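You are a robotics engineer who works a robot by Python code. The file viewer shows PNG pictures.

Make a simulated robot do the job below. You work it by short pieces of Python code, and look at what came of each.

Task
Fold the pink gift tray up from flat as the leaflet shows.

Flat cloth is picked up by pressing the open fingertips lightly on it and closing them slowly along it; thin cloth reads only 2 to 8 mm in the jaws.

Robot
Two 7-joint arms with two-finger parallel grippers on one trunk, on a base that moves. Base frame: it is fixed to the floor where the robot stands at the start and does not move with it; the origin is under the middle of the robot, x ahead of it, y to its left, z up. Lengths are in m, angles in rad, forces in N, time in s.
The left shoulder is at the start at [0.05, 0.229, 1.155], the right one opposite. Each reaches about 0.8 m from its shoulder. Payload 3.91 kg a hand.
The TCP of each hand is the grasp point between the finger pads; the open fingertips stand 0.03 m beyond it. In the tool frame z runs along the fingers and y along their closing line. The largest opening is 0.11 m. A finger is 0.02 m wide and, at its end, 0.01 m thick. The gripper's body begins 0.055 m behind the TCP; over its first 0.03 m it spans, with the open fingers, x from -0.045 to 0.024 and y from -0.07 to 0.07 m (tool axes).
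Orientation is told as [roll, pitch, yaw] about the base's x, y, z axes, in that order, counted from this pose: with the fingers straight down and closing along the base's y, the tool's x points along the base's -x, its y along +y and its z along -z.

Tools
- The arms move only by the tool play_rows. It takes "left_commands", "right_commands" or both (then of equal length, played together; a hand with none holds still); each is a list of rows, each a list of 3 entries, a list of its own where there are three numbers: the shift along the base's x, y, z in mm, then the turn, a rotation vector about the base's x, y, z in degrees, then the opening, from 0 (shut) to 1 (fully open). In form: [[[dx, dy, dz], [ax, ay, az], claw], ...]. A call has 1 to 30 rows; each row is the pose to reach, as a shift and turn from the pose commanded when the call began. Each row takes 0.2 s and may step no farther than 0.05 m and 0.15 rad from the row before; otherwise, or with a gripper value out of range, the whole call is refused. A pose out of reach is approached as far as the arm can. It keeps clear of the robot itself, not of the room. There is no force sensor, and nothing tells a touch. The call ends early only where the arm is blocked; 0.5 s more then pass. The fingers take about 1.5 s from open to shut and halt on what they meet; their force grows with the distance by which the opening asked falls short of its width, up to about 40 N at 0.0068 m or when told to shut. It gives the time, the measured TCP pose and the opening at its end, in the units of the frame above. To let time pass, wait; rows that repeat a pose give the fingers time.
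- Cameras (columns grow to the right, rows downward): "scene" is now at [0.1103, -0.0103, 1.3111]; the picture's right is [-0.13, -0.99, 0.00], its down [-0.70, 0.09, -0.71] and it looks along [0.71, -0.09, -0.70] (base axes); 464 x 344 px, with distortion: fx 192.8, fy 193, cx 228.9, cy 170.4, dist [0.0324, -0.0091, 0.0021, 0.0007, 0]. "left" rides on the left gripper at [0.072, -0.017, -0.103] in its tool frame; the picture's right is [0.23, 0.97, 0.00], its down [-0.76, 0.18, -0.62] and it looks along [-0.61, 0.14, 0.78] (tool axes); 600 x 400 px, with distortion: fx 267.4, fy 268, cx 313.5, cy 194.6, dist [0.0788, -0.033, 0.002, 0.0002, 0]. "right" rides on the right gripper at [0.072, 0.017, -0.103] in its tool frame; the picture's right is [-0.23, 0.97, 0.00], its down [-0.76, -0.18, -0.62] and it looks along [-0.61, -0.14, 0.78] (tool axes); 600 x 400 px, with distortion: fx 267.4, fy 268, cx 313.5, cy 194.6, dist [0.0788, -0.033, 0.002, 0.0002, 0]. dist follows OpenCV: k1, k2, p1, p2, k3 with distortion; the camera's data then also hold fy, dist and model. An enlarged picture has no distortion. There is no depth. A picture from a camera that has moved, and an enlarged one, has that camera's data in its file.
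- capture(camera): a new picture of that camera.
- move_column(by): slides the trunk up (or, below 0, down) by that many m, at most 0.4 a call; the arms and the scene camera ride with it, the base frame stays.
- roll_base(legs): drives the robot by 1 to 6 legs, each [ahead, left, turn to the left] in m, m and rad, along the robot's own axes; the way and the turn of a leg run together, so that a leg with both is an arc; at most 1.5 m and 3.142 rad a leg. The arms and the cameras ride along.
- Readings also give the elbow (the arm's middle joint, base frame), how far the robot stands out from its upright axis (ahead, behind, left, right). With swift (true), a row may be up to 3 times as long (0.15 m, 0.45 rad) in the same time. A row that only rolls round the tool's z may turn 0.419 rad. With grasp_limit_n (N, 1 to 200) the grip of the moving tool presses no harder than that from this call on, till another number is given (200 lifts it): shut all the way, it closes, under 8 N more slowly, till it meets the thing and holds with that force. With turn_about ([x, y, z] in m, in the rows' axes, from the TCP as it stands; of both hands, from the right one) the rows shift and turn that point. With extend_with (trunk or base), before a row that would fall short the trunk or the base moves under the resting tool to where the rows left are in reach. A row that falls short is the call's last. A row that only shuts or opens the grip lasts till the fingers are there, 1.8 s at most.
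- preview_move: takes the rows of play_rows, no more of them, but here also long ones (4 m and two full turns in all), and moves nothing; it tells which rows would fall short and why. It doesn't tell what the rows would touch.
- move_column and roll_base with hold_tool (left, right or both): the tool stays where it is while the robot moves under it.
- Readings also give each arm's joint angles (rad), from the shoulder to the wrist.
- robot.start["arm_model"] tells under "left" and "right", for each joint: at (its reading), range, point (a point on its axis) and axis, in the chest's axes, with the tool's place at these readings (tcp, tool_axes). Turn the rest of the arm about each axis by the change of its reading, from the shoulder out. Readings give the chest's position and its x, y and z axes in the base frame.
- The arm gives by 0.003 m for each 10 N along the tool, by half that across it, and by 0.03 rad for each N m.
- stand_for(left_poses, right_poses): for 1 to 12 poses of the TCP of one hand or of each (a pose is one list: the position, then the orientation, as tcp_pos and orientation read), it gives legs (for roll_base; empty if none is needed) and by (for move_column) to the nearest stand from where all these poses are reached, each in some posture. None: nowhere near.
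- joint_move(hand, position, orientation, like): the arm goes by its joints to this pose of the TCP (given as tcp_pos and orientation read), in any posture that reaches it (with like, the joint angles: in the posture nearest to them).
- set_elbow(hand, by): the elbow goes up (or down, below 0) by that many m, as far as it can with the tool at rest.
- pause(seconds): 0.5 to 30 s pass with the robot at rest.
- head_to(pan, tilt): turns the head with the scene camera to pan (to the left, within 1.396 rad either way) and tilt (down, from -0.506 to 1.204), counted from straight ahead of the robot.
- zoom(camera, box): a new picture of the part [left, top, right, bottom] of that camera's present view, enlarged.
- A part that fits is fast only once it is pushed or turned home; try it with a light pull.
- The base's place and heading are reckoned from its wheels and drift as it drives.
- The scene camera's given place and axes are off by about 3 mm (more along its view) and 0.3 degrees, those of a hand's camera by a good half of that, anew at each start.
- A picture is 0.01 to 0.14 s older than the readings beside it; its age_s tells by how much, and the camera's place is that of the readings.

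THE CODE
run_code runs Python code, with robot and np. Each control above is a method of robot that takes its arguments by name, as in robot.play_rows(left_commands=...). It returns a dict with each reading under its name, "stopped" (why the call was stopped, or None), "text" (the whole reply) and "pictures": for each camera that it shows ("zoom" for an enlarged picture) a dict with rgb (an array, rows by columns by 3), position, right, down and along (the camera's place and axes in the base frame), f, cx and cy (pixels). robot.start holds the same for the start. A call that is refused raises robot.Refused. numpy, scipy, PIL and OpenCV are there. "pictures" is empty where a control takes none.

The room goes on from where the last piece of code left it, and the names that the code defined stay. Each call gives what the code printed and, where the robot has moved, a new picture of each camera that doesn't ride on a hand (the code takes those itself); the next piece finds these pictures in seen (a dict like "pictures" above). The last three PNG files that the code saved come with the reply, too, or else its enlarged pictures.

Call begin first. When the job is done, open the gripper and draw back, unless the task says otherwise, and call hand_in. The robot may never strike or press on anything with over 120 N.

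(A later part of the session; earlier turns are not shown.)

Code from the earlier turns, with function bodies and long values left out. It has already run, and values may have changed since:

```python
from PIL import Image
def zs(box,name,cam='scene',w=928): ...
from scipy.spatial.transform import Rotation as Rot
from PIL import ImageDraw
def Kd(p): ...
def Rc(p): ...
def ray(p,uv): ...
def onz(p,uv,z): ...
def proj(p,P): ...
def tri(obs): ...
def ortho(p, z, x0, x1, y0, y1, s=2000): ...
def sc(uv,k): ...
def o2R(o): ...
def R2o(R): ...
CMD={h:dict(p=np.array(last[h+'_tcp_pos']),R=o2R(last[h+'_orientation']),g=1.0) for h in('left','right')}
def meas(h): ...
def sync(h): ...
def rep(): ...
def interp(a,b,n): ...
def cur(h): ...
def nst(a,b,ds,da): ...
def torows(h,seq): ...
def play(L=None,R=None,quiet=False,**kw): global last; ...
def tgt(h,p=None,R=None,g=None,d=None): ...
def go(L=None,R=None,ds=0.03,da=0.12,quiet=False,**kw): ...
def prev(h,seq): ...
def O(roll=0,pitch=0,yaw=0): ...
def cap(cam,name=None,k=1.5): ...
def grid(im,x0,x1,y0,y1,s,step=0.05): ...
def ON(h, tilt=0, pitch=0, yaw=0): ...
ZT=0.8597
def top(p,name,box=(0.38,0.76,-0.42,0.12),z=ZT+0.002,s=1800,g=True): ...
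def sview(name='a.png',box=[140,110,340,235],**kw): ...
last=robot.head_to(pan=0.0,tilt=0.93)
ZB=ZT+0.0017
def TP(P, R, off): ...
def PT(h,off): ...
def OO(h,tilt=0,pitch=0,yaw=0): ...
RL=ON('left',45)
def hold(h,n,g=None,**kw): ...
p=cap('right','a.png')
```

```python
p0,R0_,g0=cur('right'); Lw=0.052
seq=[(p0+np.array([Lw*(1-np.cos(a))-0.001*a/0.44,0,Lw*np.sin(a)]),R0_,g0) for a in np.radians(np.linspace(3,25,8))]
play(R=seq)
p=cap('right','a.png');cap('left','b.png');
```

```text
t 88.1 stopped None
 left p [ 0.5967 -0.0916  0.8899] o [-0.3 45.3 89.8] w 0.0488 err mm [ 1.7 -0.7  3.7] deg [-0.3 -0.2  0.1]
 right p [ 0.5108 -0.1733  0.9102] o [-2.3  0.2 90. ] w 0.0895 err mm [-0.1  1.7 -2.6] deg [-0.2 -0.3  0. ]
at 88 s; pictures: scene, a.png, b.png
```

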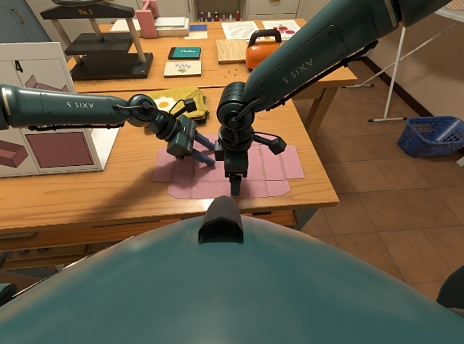

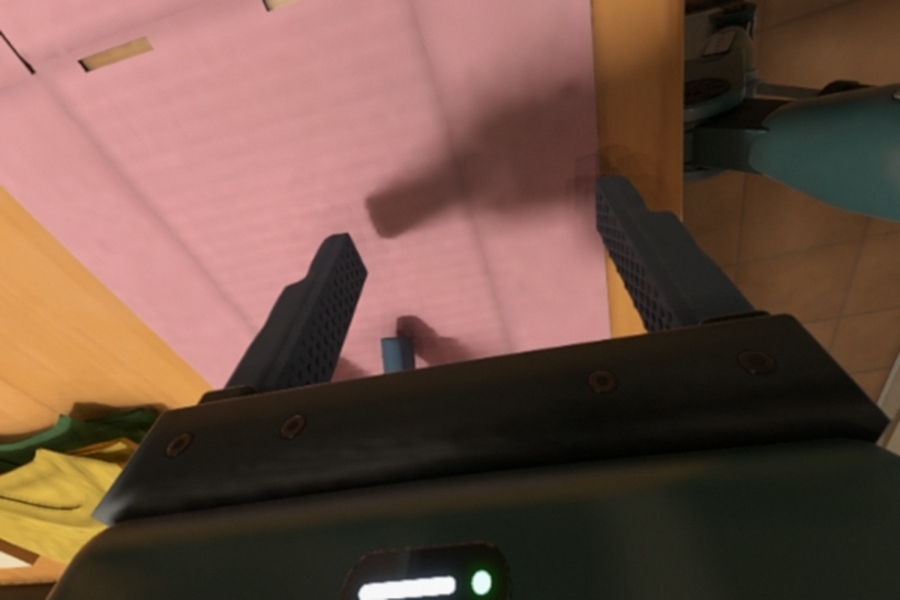

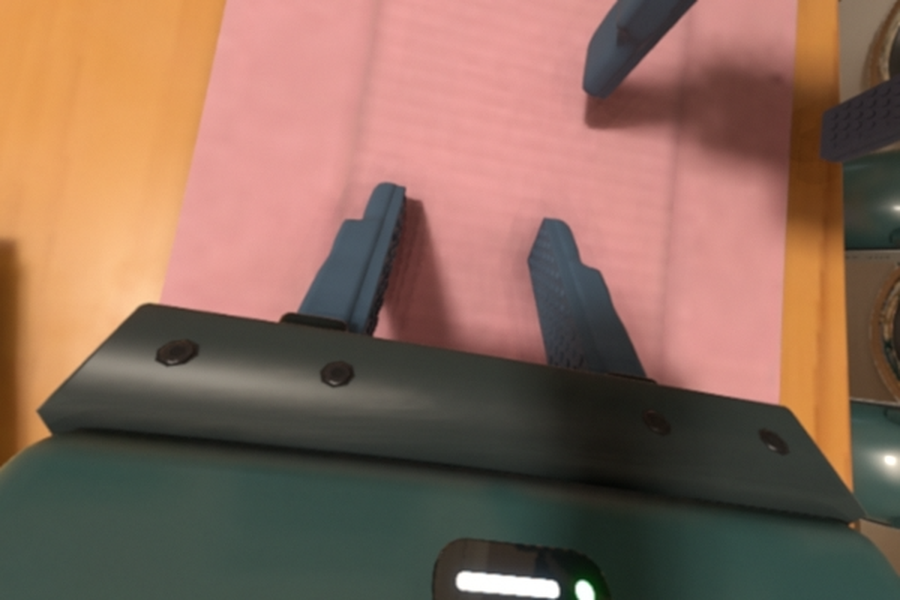

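```python
top(p,'b.png',box=(0.42,0.6,-0.27,-0.05),s=4000)
pl=cap('left'); top(pl,'c.png',box=(0.42,0.72,-0.27,-0.05),s=3000)
zs([150,125,320,215],'a.png')
print(PT('right',[0,last['right_grip_width']/2,0.03]))
```

```text
[ 0.4672855  -0.17343592  0.87843473]
at 88 s; pictures: b.png, c.png, a.png
```

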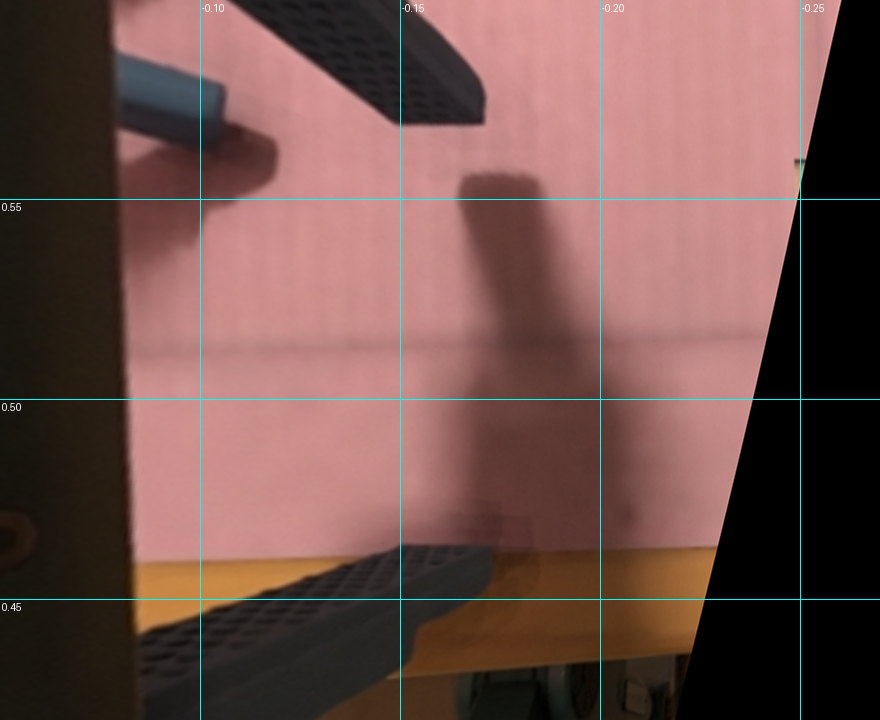

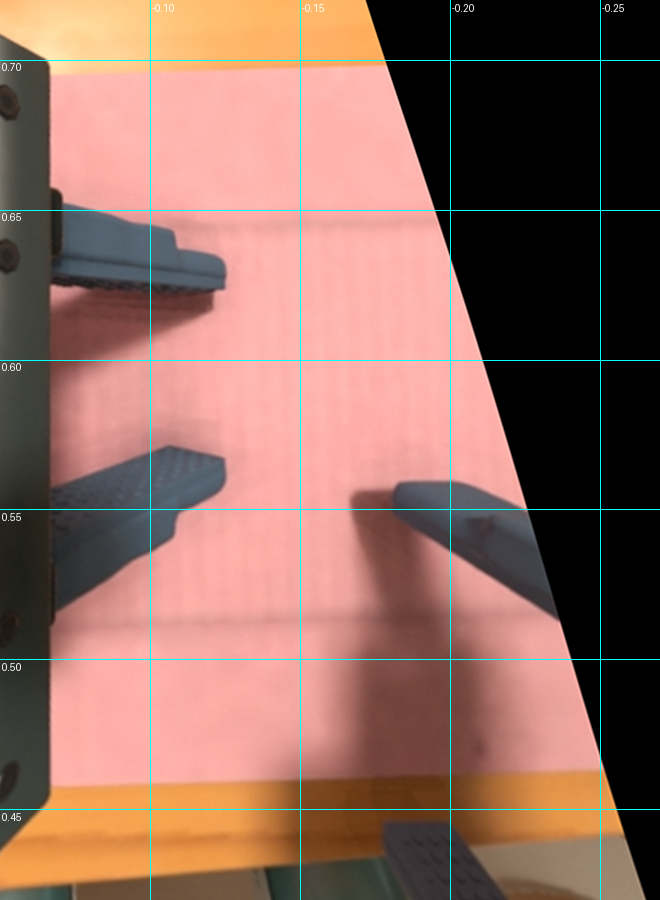

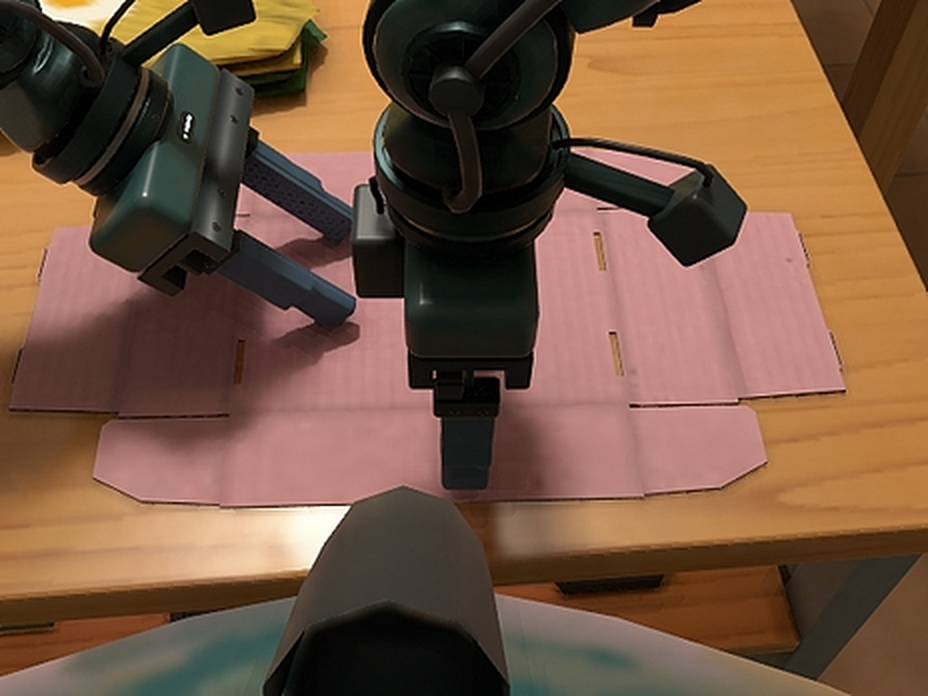

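```python
go(L=dict(p=TP([0.597,-0.105,ZB-0.0065],RL,[-0.01,0,0.03])),ds=0.003,quiet=True)
go(R=dict(p=[0.502,-0.168,0.905]),quiet=True,grasp_limit_n=200)
go(R=dict(p=[0.502,-0.168,0.8912]),ds=0.004)
def padR(): return PT('right',[0,last['right_grip_width']/2,0.03])
def err(h): return ((meas(h)[0]-CMD[h]['p'])*1000).round(1)
print(padR())
for i in range(4):
    go(R=dict(d=[0.002,0,0]),quiet=True); print(padR().round(4),err('right'),err('left'))
ims=[]
def snap():
    z=robot.zoom(camera='scene',box=[225,170,305,210])['pictures']['zoom']['rgb']; ims.append(z)
snap()
for i in range(3):
    go(R=dict(d=[0.0008,0,0.003]),quiet=True); print(padR().round(4),err('right'),err('left')); snap()
Image.fromarray(np.vstack([np.hstack(ims[:2]),np.hstack(ims[2:4])])).save('a.png')
cap('right','b.png');
```

```text
t 91.2 stopped None
 left p [ 0.5969 -0.0915  0.8897] o [-0.2 45.6 89.9] w 0.0490 err mm [-0.1 -0.6  6.5] deg [-0.6 -0.1  0. ]
 right p [ 0.5031 -0.1658  0.8915] o [-2.   0.2 90.2] w 0.0894 err mm [1.1 2.2 0.3] deg [-0.2 -0.   0.2]
[ 0.45947808 -0.16610956  0.85995444]
[ 0.4596 -0.166   0.8599] [-0.7  2.2  0.2] [-0.1 -0.7  6.5]
[ 0.4601 -0.1665  0.86  ] [-2.   1.6  0.3] [-0.1 -0.6  6.6]
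[ 0.4609 -0.166   0.8608] [-3.2  2.1  1.1] [ 0.  -0.6  6.6]
[ 0.4608 -0.1686  0.8593] [-5.  -0.4 -0.7] [-0.7  0.7  6.7]
[ 0.4678 -0.1663  0.8619] [ 0.6  1.8 -0.7] [1.6 0.4 7.5]
[ 0.4668 -0.1672  0.8647] [-1.3  1.  -0.8] [1.6 0.4 7.5]
[ 0.4685 -0.1679  0.8673] [-0.4  0.3 -1.2] [1.6 0.4 7.5]
at 95 s; pictures: scene, a.png, b.png
```

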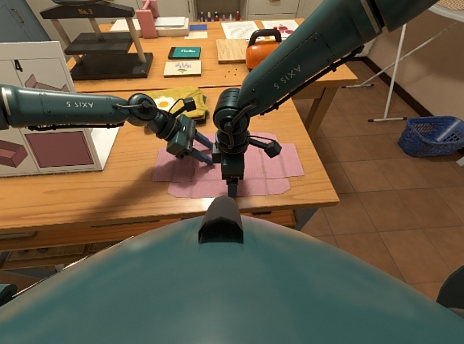

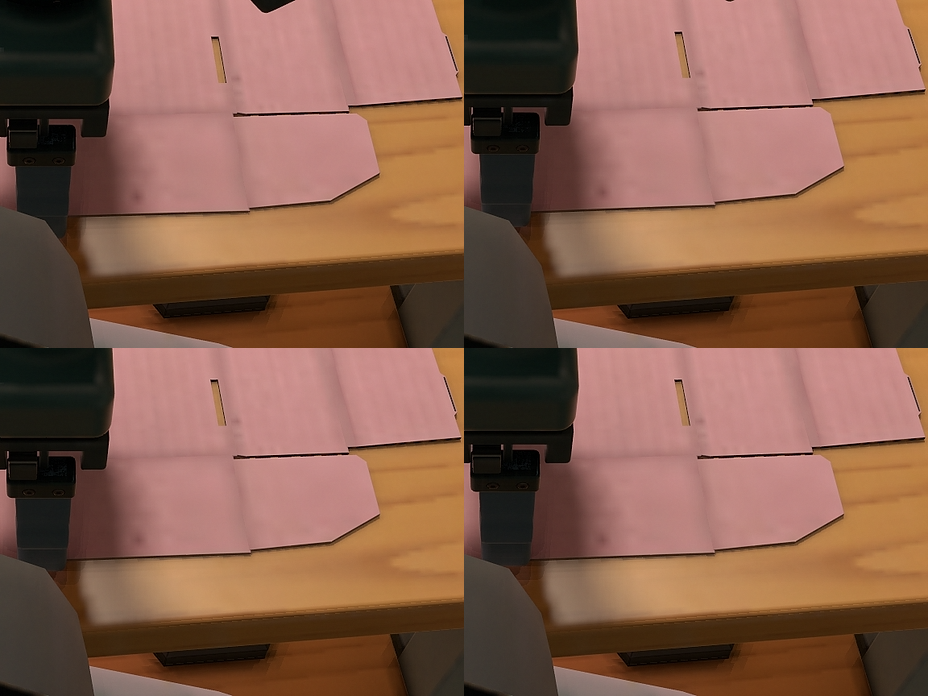

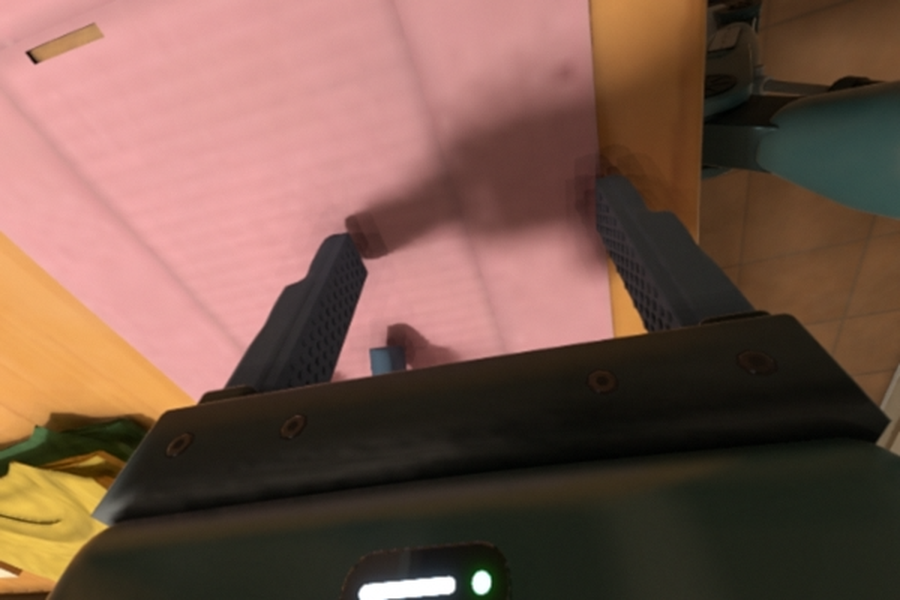

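```python
go(R=dict(d=[0,0,0.04]),L=dict(d=[0,0,0.003]),quiet=True)
go(R=dict(p=[0.52,-0.30,1.0]),quiet=True)
go(R=dict(R=O(0,0,-180)),quiet=True,da=0.14)
go(R=dict(p=[0.50,-0.28,0.99],R=ON('right',25),g=1),quiet=True,da=0.14)
go(L=dict(d=[-0.055,0,0]),ds=0.004)
print(last['right_joint angles'])
p=cap('right','a.png'); top(p,'b.png',box=(0.38,0.70,-0.37,-0.05),s=2500)
```

```text
t 106.0 stopped None
 left p [ 0.5453 -0.09    0.8893] o [-0.4 45.4 89.8] w 0.0489 err mm [3.3 0.9 3.1] deg [-0.4 -0.3  0.1]
 right p [ 0.4999 -0.2794  0.9894] o [ -0.1  25.2 -90.2] w 0.1095 err mm [-0.1  0.6 -0.6] deg [ 0.2  0.1 -0.2]
[1.887, 0.934, -1.92, 2.143, -1.264, 0.997, -0.471]
at 106 s; pictures: scene, a.png, b.png
```

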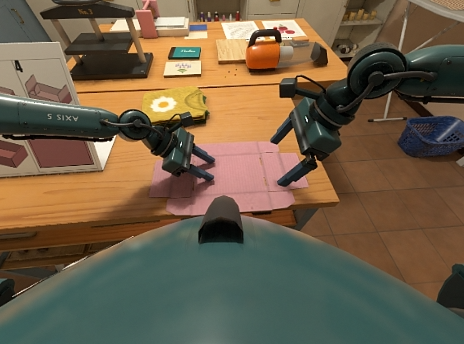

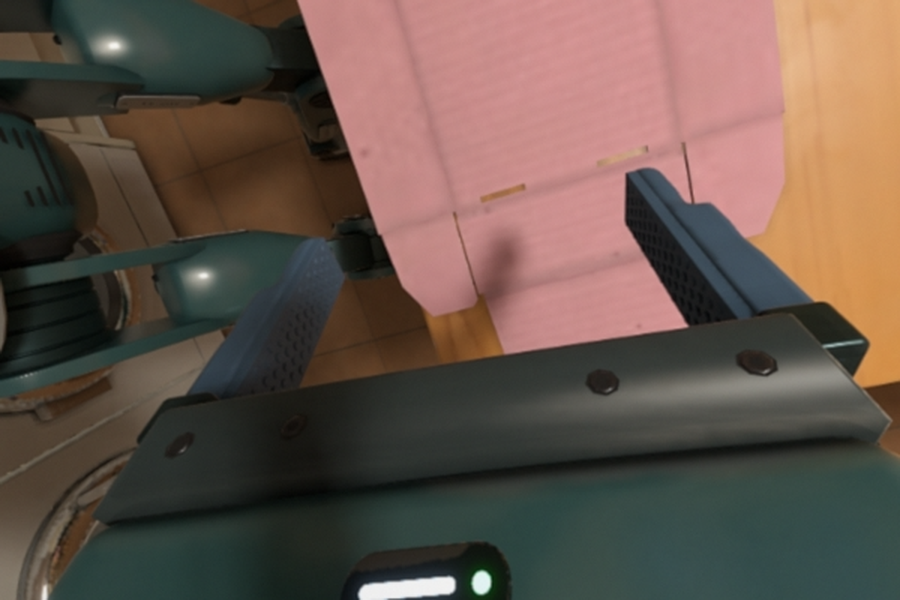

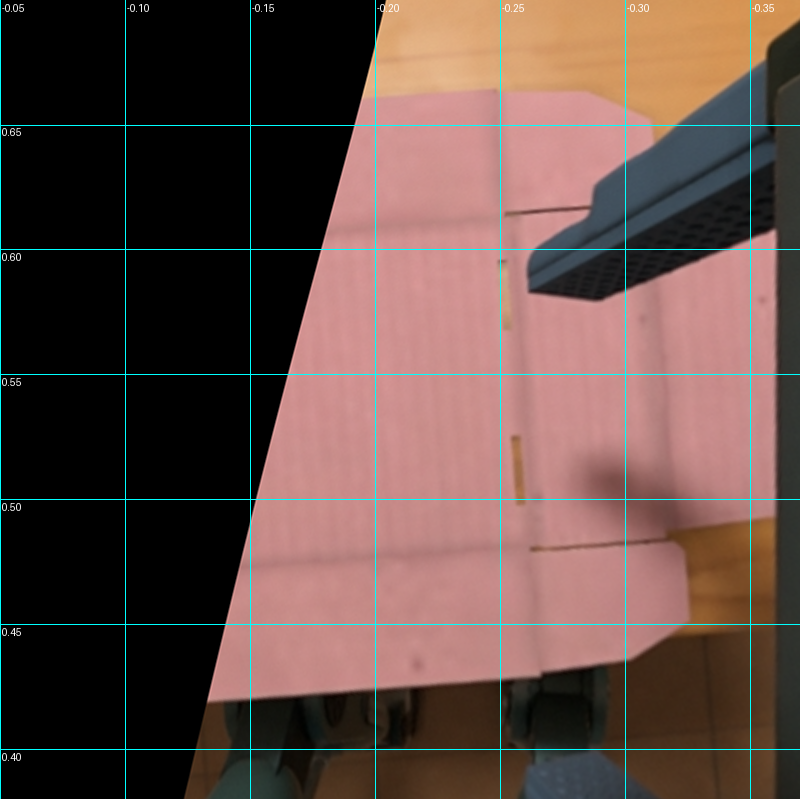

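```python
go(L=dict(d=[-0.024,0,0]),ds=0.004)
# tray model: frame origin at floor centre; a = across (about +x), b = along (about +y)
HW=0.0655; HL=0.1005; HE=0.098; WH=0.052; EL=0.062; EW=0.0525; TS=0.005; IW=0.049
def Rz(d): return Rot.from_euler('z',d,degrees=True).as_matrix()
TR=dict(c=np.array([0.52,-0.157,ZB]),yaw=4.3)
def W(a,b,z=0): return TR['c']+Rz(TR['yaw'])@np.array([a,b,z],float)
def toT(P): return Rz(TR['yaw']).T@(np.array(P)-TR['c'])
ANG=dict(wn=0,wf=0,enl=0,enr=0,efl=0,efr=0,l=(0,0,0),r=(0,0,0))
def polys(A=None):
    A={**ANG,**(A or {})}; out=[]
    out.append([(-HW,-HL,0),(HW,-HL,0),(HW,HL,0),(-HW,HL,0)])
    for sb in(-1,1):
        for a0,a1 in((0.0215,0.049),(-0.049,-0.0215)):
            out.append([(a0,sb*0.095,0),(a1,sb*0.095,0),(a1,sb*0.098,0),(a0,sb*0.098,0)])
    for sa,n in((-1,'n'),(1,'f')):
        t=np.radians(A['w'+n]); u=np.array([sa*np.cos(t),0,np.sin(t)]); nn=np.array([-sa*np.sin(t),0,np.cos(t)])
        o=np.array([sa*HW,0,0]); b=np.array([0,1.,0])
        out.append([o-b*HE,o+b*HE,o+b*HE+u*WH,o-b*HE+u*WH])
        for sb,m in((1,'l'),(-1,'r')):
            e=np.radians(A['e'+n+m]); v=sb*b*np.cos(e)+nn*np.sin(e); q=o+sb*b*HE
            out.append([q+u*0.002,q+u*0.002+v*(EL-0.003),q+u*0.006+v*EL,q+u*0.035+v*EL,q+u*0.049+v*0.038,q+u*0.051])
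    for sb,m in((1,'l'),(-1,'r')):
        q=np.array([0,sb*HL,0.]);t=0;a=np.array([1.,0,0])
        for ang,Ln,hw in zip(A[m],(EW,TS,IW),(0.067,0.064,0.063)):
            t+=np.radians(ang); u=np.array([0,sb*np.cos(t),np.sin(t)])
            out.append([q-a*hw,q+a*hw,q+a*hw+u*Ln,q-a*hw+u*Ln]); q=q+u*Ln
    return [np.array([W(*v) for v in pl]) for pl in out]
def over(p,name,A=None,k=1.5,pts=None):
    im=Image.fromarray(p['rgb']); im=im.resize((int(im.size[0]*k),int(im.size[1]*k)),Image.LANCZOS); d=ImageDraw.Draw(im)
    for pl in polys(A):
        for i in range(len(pl)):
            P=np.linspace(pl[i],pl[(i+1)%len(pl)],10); Q=(P-p['position'])@Rc(p).T
            P=P[(Q[:,2]>0.02)&(np.hypot(Q[:,0],Q[:,1])<1.5*Q[:,2])]
            if len(P)>1: d.line([tuple((u+.5)*k-.5) for u in proj(p,P)],fill=(0,255,0),width=1)
    for P in (pts or []):
        u=(proj(p,P)[0]+.5)*k-.5; d.ellipse([u[0]-3,u[1]-3,u[0]+3,u[1]+3],outline=(255,255,0))
    im.save(name)
p=cap('right','a.png'); top(p,'b.png',box=(0.38,0.70,-0.37,-0.05),s=2500)
pl=cap('left'); top(pl,'c.png',box=(0.38,0.70,-0.27,0.05),s=2500)
```

```text
t 107.7 stopped None
 left p [ 0.5193 -0.0912  0.8911] o [-0.3 45.1 89.9] w 0.0490 err mm [ 1.3 -0.3  4.9] deg [-0.1 -0.2  0.1]
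 right p [ 0.4998 -0.2795  0.9895] o [ -0.1  25.2 -90.2] w 0.1095 err mm [-0.2  0.5 -0.5] deg [ 0.2  0.1 -0.2]
at 108 s; pictures: scene, a.png, b.png, c.png
```

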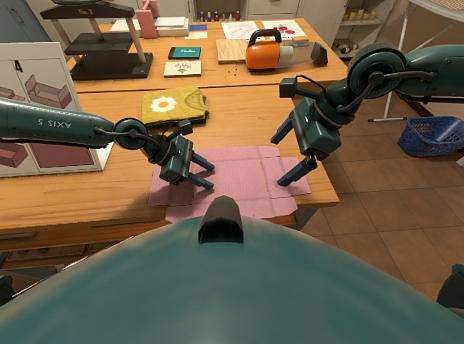

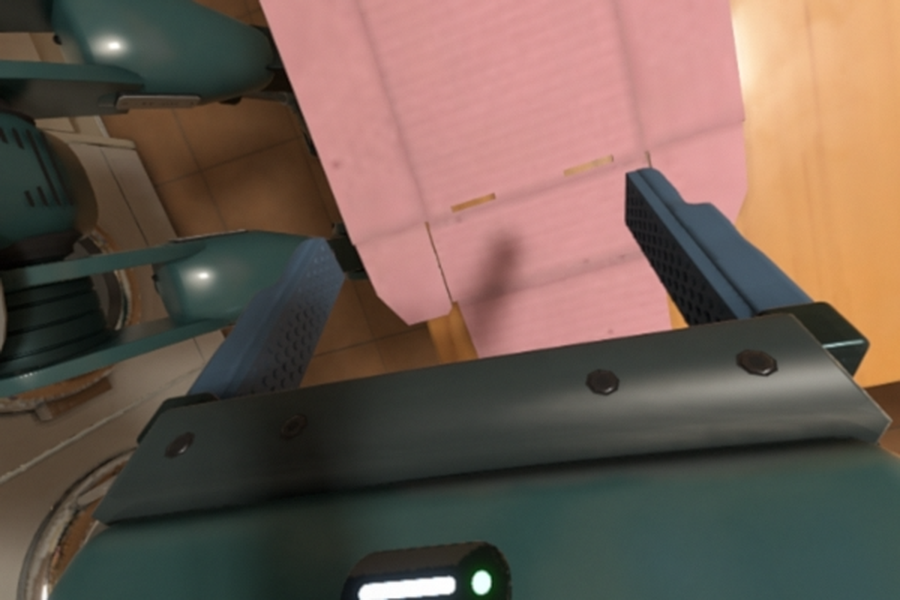

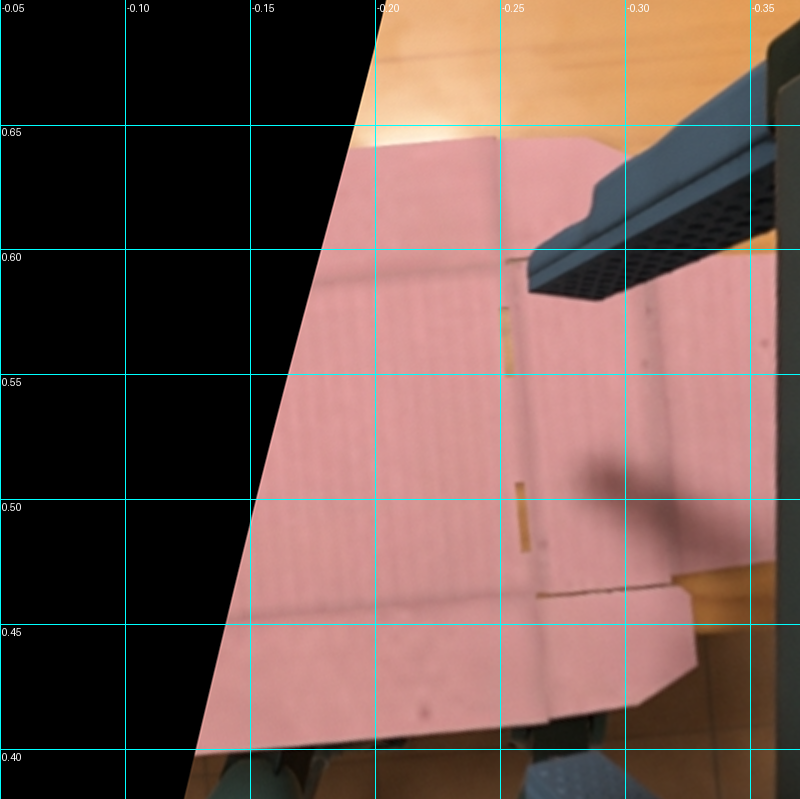

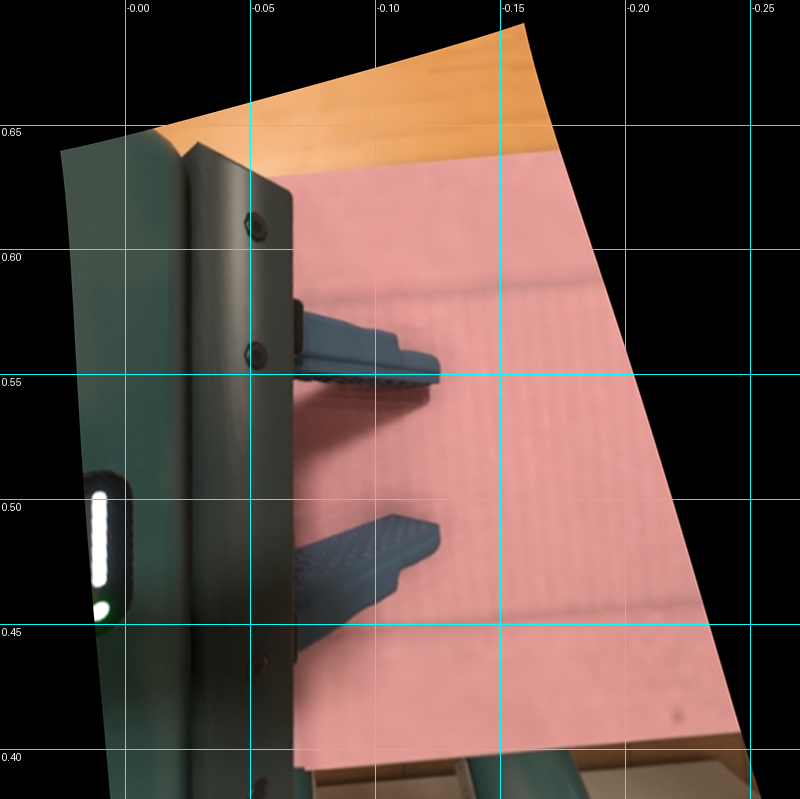

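```python
TR.update(c=np.array([0.5196,-0.1598,ZB]),yaw=5.0)
over(p,'c.png')
go(L=dict(d=[0,0,0.02]),ds=0.01,quiet=True)
def holder(h,a,b,tilt=28,g=0.45,press=0.005,above=0.015,pitch=0):
    R=ON(h,tilt,pitch=pitch,yaw=TR['yaw']); k='L' if h=='left' else 'R'
    go(**{k:dict(p=TP(W(a,b,above),R,[-0.01,0,0.03]),R=R,g=g)},quiet=True)
    go(**{k:dict(p=TP(W(a,b,0.002),R,[-0.01,0,0.03]))},ds=0.012,quiet=True)
    go(**{k:dict(p=TP(W(a,b,-press),R,[-0.01,0,0.03]))},ds=0.003)
holder('left',0.02,0.06)
RR=ON('right',20,pitch=-30,yaw=TR['yaw']); LEAD=[0,0.011,0.03]
prev('right',[(TP(W(-0.145,-0.045,0.06),RR,LEAD),RR,0),(TP(W(-0.145,-0.045,-0.025),RR,LEAD),RR,0),(TP(W(-0.06,-0.045,0.036),RR,LEAD),RR,0)])
go(R=dict(p=TP(W(-0.145,-0.045,0.06),RR,LEAD),R=RR,g=0))
print(last['text'])
cap('right','a.png');
```

```text
t 111.4 stopped None
 left p [ 0.5339 -0.092   0.8924] o [-0.3 28.1 94.6] w 0.0494 err mm [0.1 1.1 4.8] deg [-0.  -0.3 -0.2]
 right p [ 0.498  -0.2787  0.9886] o [ -0.1  25.  -90.1] w 0.1095 err mm [-2.   1.3 -1.4] deg [ 0.   0.1 -0. ]
right hand would fall short: row 1, 2, 3 (row 1: joint 4 at its end (1 is at the shoulder); short by 0.085 m and 0.279 rad; the last pose is in reach with the trunk moved by 0.05 m; with extend_with the robot looks for a place from which the rows are in reach)
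t 112.5 stopped None
 left p [ 0.5339 -0.092   0.8923] o [-0.3 28.1 94.6] w 0.0494 err mm [0.1 1.1 4.7] deg [-0.1 -0.3 -0.3]
 right p [ 0.4317 -0.2564  0.9667] o [ 15.2  22.7 -82.3] w 0.0548 err mm [ 75.3 -26.9  26.4] deg [ 2.2 16.2 -1.9]
t: 112.5
left_tcp_pos: [0.5339, -0.092, 0.8923]
left_orientation: [-0.005, 0.49, 1.651]
left_grip_width: 0.0494
left_joint angles: [1.826, 0.614, -2.213, 1.951, -1.354, 0.567, -0.368]
left_elbow: [0.4283, 0.2378, 1.2122]
right_tcp_pos: [0.4317, -0.2564, 0.9667]
right_orientation: [0.265, 0.396, -1.436]
right_grip_width: 0.0548
right_joint angles: [1.894, 0.92, -2.011, 2.51, -1.859, 0.899, 0.021]
right_elbow: [0.3668, -0.6215, 1.2127]
right hand out of reach, approached as far as the arm can: row 3 (row 3: joint 4 at its end (1 is at the shoulder); short by 0.006 m and 0.017 rad)
right joints allow a turn about the tool's z of: [2.967, -3.142]
trunk travel left (down, up): [-0.376, 0.127]
robot x, y, heading: [0.1242, -0.1574, 0.003]
stands out: [0.467, 0.295, 0.465, 0.532]
chest position: [0.1213, -0.1579, 1.1579]
chest axes: [[1.0, 0.0044, 0.0008], [-0.0044, 1.0, 0.0], [-0.0008, 0.0, 1.0]]
head pan, tilt: [-0.002, 0.929]
at 112 s; pictures: scene, c.png, a.png
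```

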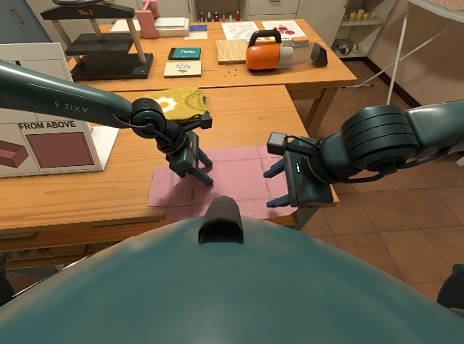

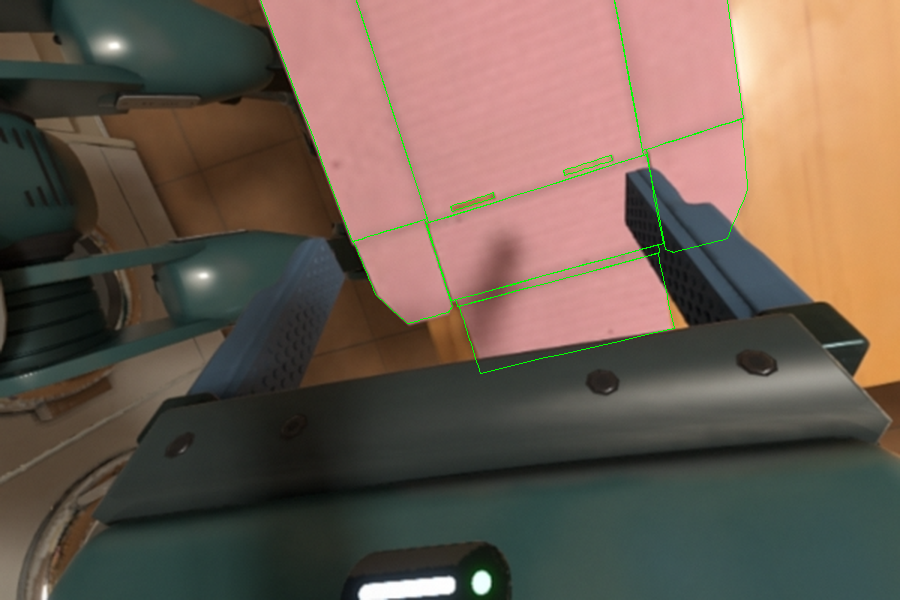

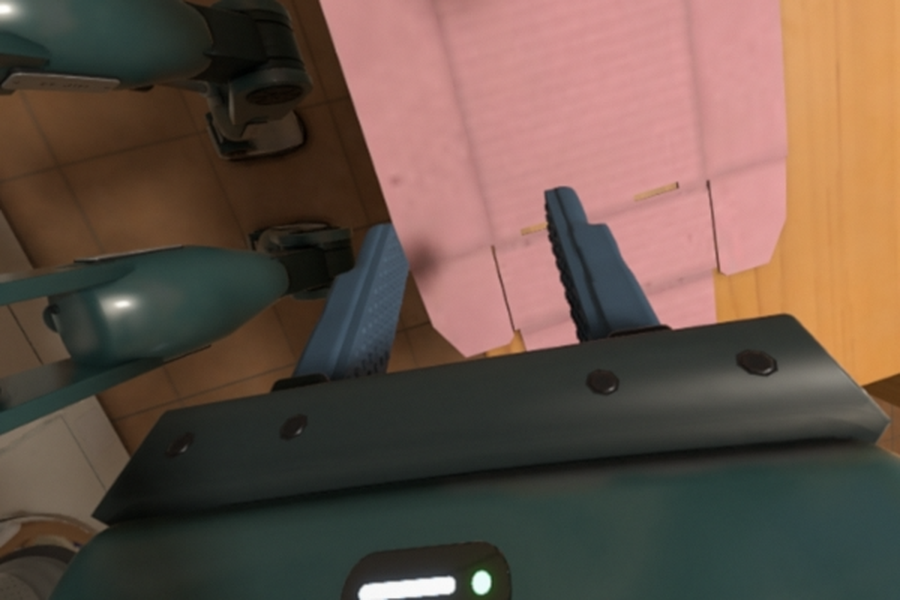

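```python
sync('right'); CMD['right']['g']=0.5
_play=play
def play(L=None,R=None,quiet=False,check=True,**kw):
    n=max(len(L or []),len(R or []))
    if check:
        a={}
        for h,s in(('left',L),('right',R)):
            if s:
                s=s+[s[-1]]*(n-len(s)); st=max(1,int(np.ceil(n/29))); s2=s[::-1][::st][::-1]
                a[h+'_commands']=torows(h,s2)
        t=robot.preview_move(**a)['text']
        if 'short' in t: raise RuntimeError('preview: '+t)
    ok=_play(L,R,quiet=quiet,**kw)
    if 'out of reach' in last['text'] or not ok:
        print(last['text'])
        for h,s in(('left',L),('right',R)):
            if s: sync(h)
        raise RuntimeError('fell short')
    return ok
go(L=dict(d=[0,0,0.04]),R=dict(d=[0.03,-0.02,0.0]),ds=0.015)
last=robot.move_column(by=0.05)
last=robot.roll_base(legs=[[-0.07,0,0]]); print(last['text'])
sync('left');sync('right')
go(L=dict(p=[0.52,-0.04,1.0],R=ON('left',28,yaw=5)),R=dict(p=[0.52,-0.28,1.0],R=ON('right',25,yaw=5),g=1))
p=cap('right');pl=cap('left');over(p,'a.png');over(pl,'b.png')
```

```text
t 114.0 stopped None
 left p [ 0.5332 -0.0926  0.9276] o [-0.2 27.9 94.6] w 0.0492 err mm [-0.6  0.5  0. ] deg [ 0.1 -0.2 -0.3]
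 right p [ 0.4648 -0.2743  0.9656] o [ 15.1  22.7 -82.3] w 0.0548 err mm [ 3.1  2.1 -1.1] deg [-0.   0.1  0. ]
t: 116.5
left_tcp_pos: [0.4622, -0.0934, 0.9775]
left_orientation: [-0.004, 0.488, 1.653]
left_grip_width: 0.0492
left_joint angles: [1.888, 0.644, -2.164, 1.99, -1.304, 0.642, -0.363]
left_elbow: [0.3465, 0.2462, 1.2786]
right_tcp_pos: [0.3938, -0.2737, 1.0167]
right_orientation: [0.26, 0.393, -1.434]
right_grip_width: 0.0548
right_joint angles: [1.908, 0.977, -2.028, 2.414, -1.751, 0.874, -0.171]
right_elbow: [0.2882, -0.6343, 1.2586]
trunk travel left (down, up): [-0.427, 0.076]
robot x, y, heading: [0.0514, -0.1559, 0.004]
stands out: [0.465, 0.295, 0.472, 0.542]
chest position: [0.0524, -0.1589, 1.2068]
chest axes: [[1.0, 0.0054, 0.0007], [-0.0054, 1.0, 0.0], [-0.0007, 0.0, 1.0]]
head pan, tilt: [-0.002, 0.929]
t 118.6 stopped None
 left p [ 0.5199 -0.0411  0.9985] o [-0.2 28.  94.7] w 0.0492 err mm [-0.1 -1.1 -1.5] deg [ 0.1 -0.2 -0.2]
 right p [ 0.5207 -0.2805  0.9979] o [ -0.1  25.3 -85.1] w 0.1101 err mm [ 0.7 -0.5 -2.1] deg [ 0.3  0.1 -0.1]
at 119 s; pictures: scene, a.png, b.png
```

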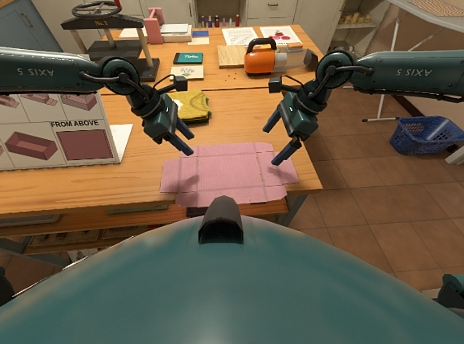

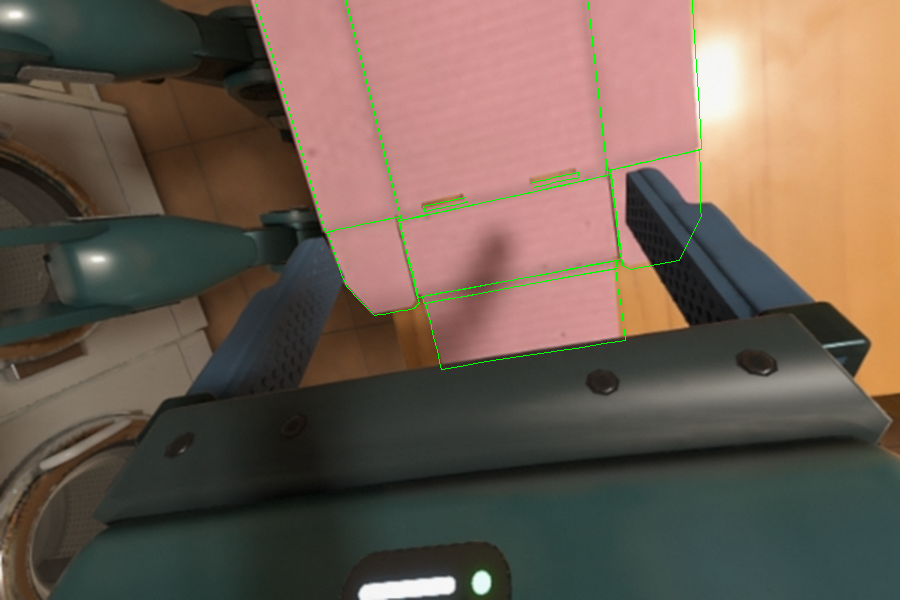

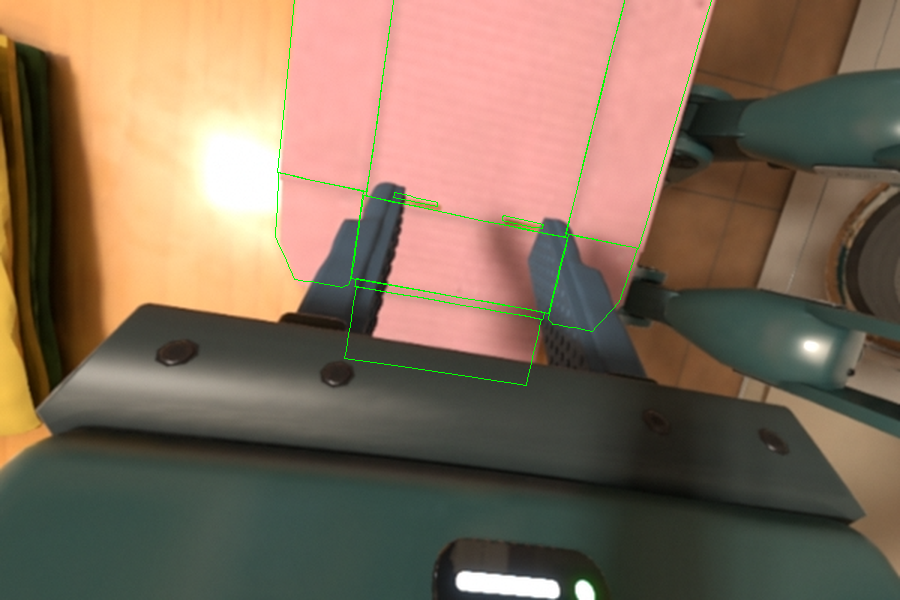

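```python
TR['c']+=np.array([-0.001,0.0015,0])
holder('left',0.02,0.06)
def lead(h,a,b,z,R,off,g=None): return (TP(W(a,b,z),R,off),R,CMD[h]['g'] if g is None else g)
def path(h,wps,ds=0.008,da=0.1,**kw):
    seq=[];c=cur(h)
    for w in wps:
        seq+=interp(c,w,nst(c,w,ds,da)); c=w
    return play(**{'L' if h=='left' else 'R':seq},**kw)
b=-0.045
path('right',[lead('right',-0.145,b,0.06,RR,LEAD,0)],ds=0.025,quiet=True)
path('right',[lead('right',-0.145,b,-0.022,RR,LEAD)],ds=0.015)
cap('right','a.png')
path('right',[lead('right',-0.106,b,-0.022,RR,LEAD),lead('right',-0.104,b,0.012,RR,LEAD)],ds=0.005)
cap('right','b.png'); zs([150,130,310,225],'c.png');
```

```text
t 121.4 stopped None
 left p [ 0.5314 -0.0896  0.8932] o [-0.2 28.1 94.7] w 0.0492 err mm [-1.4  2.   5.6] deg [-0.1 -0.2 -0.2]
 right p [ 0.5203 -0.2804  0.9982] o [  0.2  25.1 -85.1] w 0.1101 err mm [ 0.3 -0.4 -1.8] deg [ 0.1 -0.1 -0.2]
Traceback (most recent call last):
  File "code32", line 10, in <module>
    path('right',[lead('right',-0.145,b,0.06,RR,LEAD,0)],ds=0.025,quiet=True)
    ~~~~^^^^^^^^^^^^^^^^^^^^^^^^^^^^^^^^^^^^^^^^^^^^^^^^^^^^^^^^^^^^^^^^^^^^^
  File "code32", line 8, in path
    return play(**{'L' if h=='left' else 'R':seq},**kw)
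  File "code31", line 12, in play
    if 'short' in t: raise RuntimeError('preview: '+t)
                     ^^^^^^^^^^^^^^^^^^^^^^^^^^^^^^^^^
RuntimeError: preview: right hand would fall short: row 8 (row 8: joint 4 at its end (1 is at the shoulder); short by 0.006 m and 0.017 rad; the last pose is in reach with the trunk moved by 0.05 m; with extend_with the robot looks for a place from which the rows are in reach)
at 121 s; pictures: scene
```

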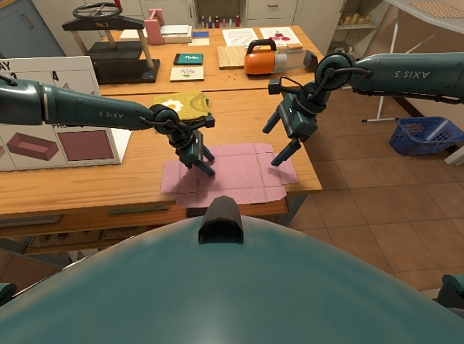

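```python
RR=ON('right',20,pitch=-26,yaw=TR['yaw'])
path('right',[lead('right',-0.14,b,0.035,RR,LEAD,0)],ds=0.025,quiet=True)
path('right',[lead('right',-0.14,b,-0.022,RR,LEAD)],ds=0.015)
cap('right','a.png')
path('right',[lead('right',-0.108,b,-0.022,RR,LEAD),lead('right',-0.104,b,-0.005,RR,LEAD),lead('right',-0.102,b,0.012,RR,LEAD)],ds=0.005)
cap('right','b.png'); zs([150,130,310,225],'c.png');
```

```text
t 124.8 stopped None
 left p [ 0.5315 -0.0897  0.8932] o [-0.2 28.1 94.7] w 0.0492 err mm [-1.3  1.9  5.6] deg [-0.1 -0.2 -0.2]
 right p [ 0.3624 -0.2297  0.8595] o [ 27.7  17.9 -75.7] w 0.0000 err mm [ 0.6 -2.2 -0.4] deg [ 0.1 -0.2  0.2]
t 128.1 stopped None
 left p [ 0.5333 -0.0911  0.8924] o [-0.3 28.2 94.9] w 0.0492 err mm [0.5 0.5 4.8] deg [-0.2 -0.3  0.1]
 right p [ 0.3981 -0.2235  0.8931] o [ 27.4  17.9 -75.7] w 0.0000 err mm [-1.5  0.7 -0.8] deg [-0.  -0.   0.2]
at 128 s; pictures: scene, a.png, b.png, c.png
```

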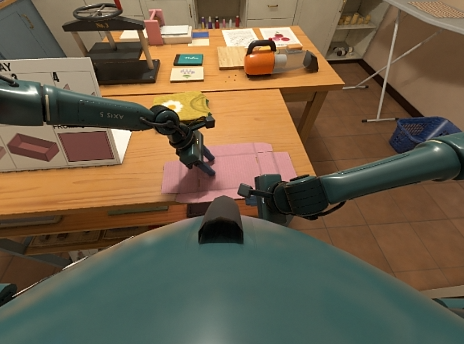

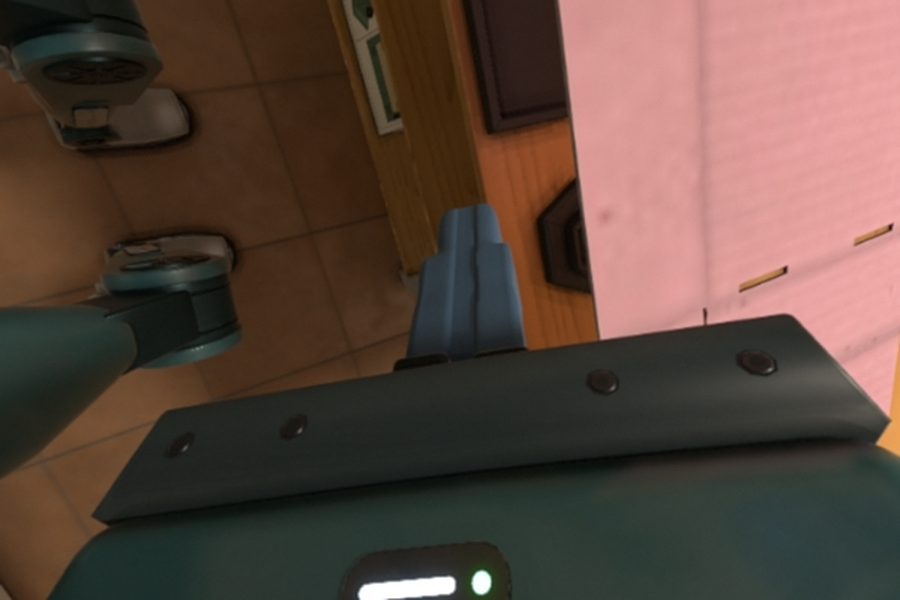

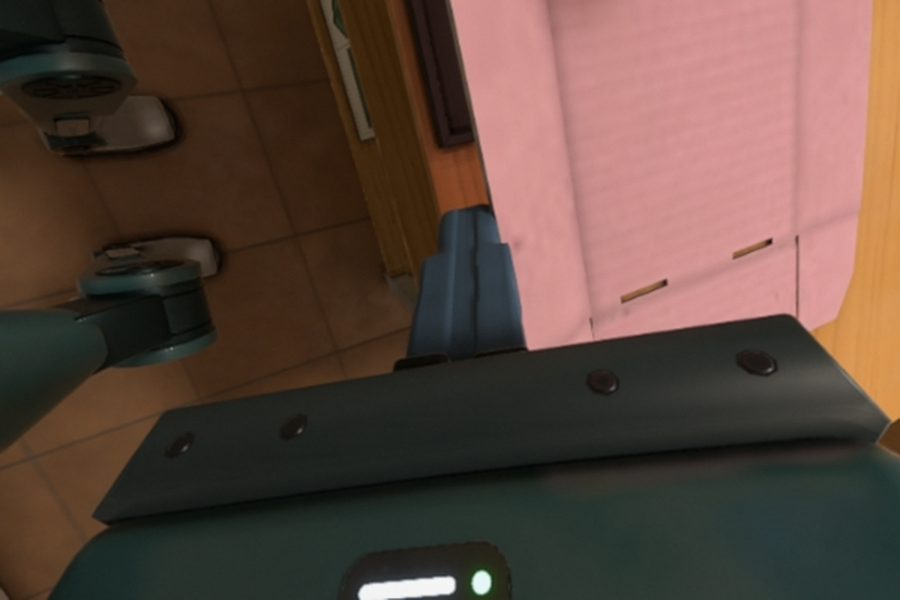

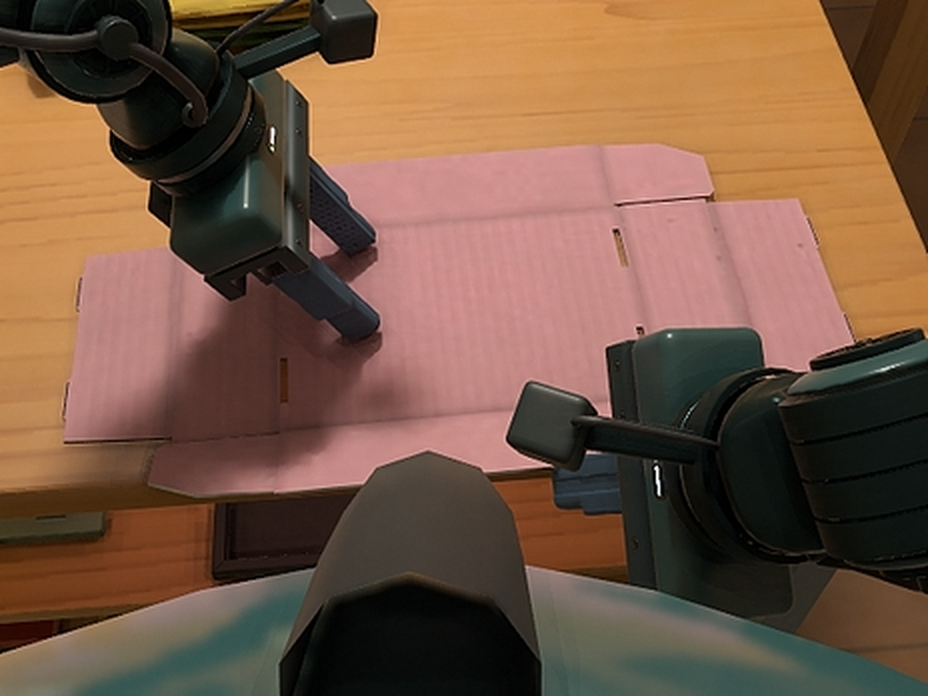

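```python
from scipy.optimize import least_squares
def fitpose(obs):
    # obs: list of (pic,(u,v),(a,b,z))
    def f(x):
        TR['c']=np.array([x[0],x[1],ZB]);TR['yaw']=x[2]
        return np.concatenate([(onz(p,uv,ZB+m[2])-W(*m))[:2] for p,uv,m in obs])*1000
    r=least_squares(f,[TR['c'][0],TR['c'][1],TR['yaw']],x_scale=[.001,.001,1]); print(f(r.x).round(1),TR)
SL={'nr':(-0.0352,-0.0965,0),'fr':(0.0352,-0.0965,0),'nl':(-0.0352,0.0965,0),'fl':(0.0352,0.0965,0)}
p=cap('right');pl=cap('left')
fitpose([(p,sc((644,291),1.5),SL['nr']),(p,sc((753,249),1.5),SL['fr']),(p,sc((797,237),1.5),(0.067,-0.099,0))])
over(p,'a.png',dict(wn=25));over(pl,'b.png',dict(wn=25))
```

```text
[-0.1 -0.  -0.1  0.1  0.2 -0.1] {'c': array([ 0.51940541, -0.15938722,  0.8614    ]), 'yaw': np.float64(5.788988498153924)}
at 128 s; pictures: a.png, b.png
```

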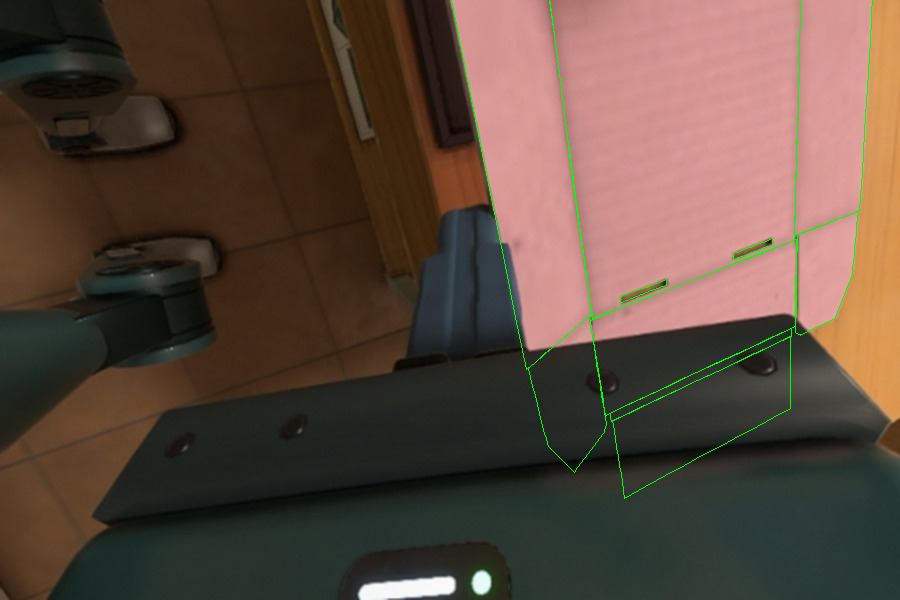

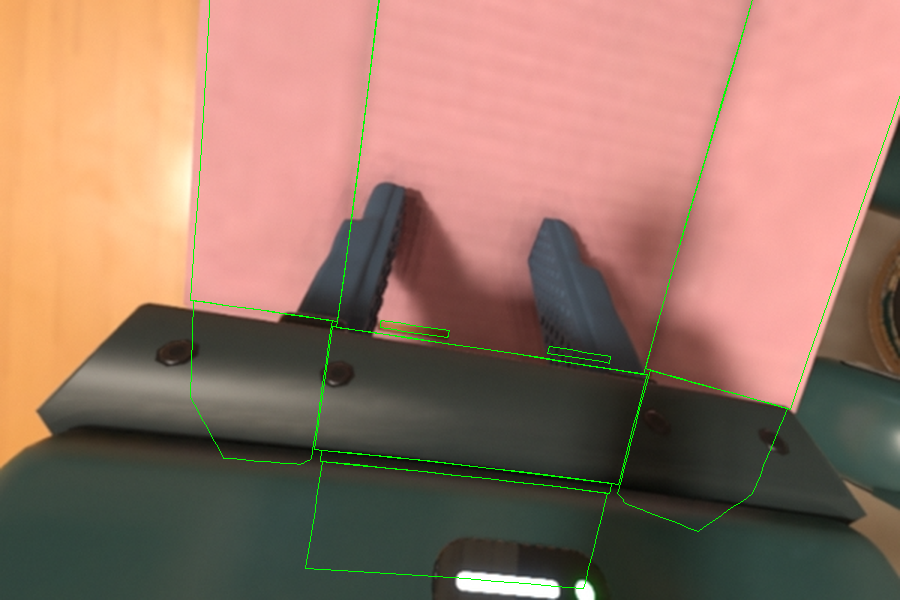

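```python
def warc(sa,th,r,t=0.0017):
    th=np.radians(th); return sa*(HW+r*np.cos(th)+t*np.sin(th)), r*np.sin(th)-t*np.cos(th)
wp=[lead('right',-0.096,b,0.021,RR,LEAD)]
for th in (60,70,80,90,100):
    a,z=warc(-1,th,0.036); wp.append(lead('right',a,b,z,RR,LEAD))
path('right',wp,ds=0.005)
over(cap('left'),'a.png',dict(wn=100))
path('right',[lead('right',-0.105,b,0.03,RR,LEAD)],ds=0.006)
over(cap('right'),'b.png',dict(wn=70)); over(cap('left'),'c.png',dict(wn=70))
```

```text
t 131.2 stopped None
 left p [ 0.535  -0.0902  0.8917] o [-0.6 28.3 94.8] w 0.0487 err mm [2.2 1.4 4.1] deg [-0.3 -0.5  0.1]
 right p [ 0.4409 -0.2235  0.9179] o [ 27.6  18.  -75.7] w 0.0000 err mm [-1.2 -1.   0.2] deg [ 0.2 -0.1  0.2]
t 133.2 stopped None
 left p [ 0.535  -0.0902  0.8917] o [-0.6 28.3 94.8] w 0.0487 err mm [2.2 1.4 4.1] deg [-0.3 -0.5  0.1]
 right p [ 0.3984 -0.2269  0.911 ] o [ 27.7  18.  -75.7] w 0.0000 err mm [ 0.2  0.  -0.9] deg [ 0.1 -0.2  0.2]
at 133 s; pictures: scene, a.png, b.png, c.png
```

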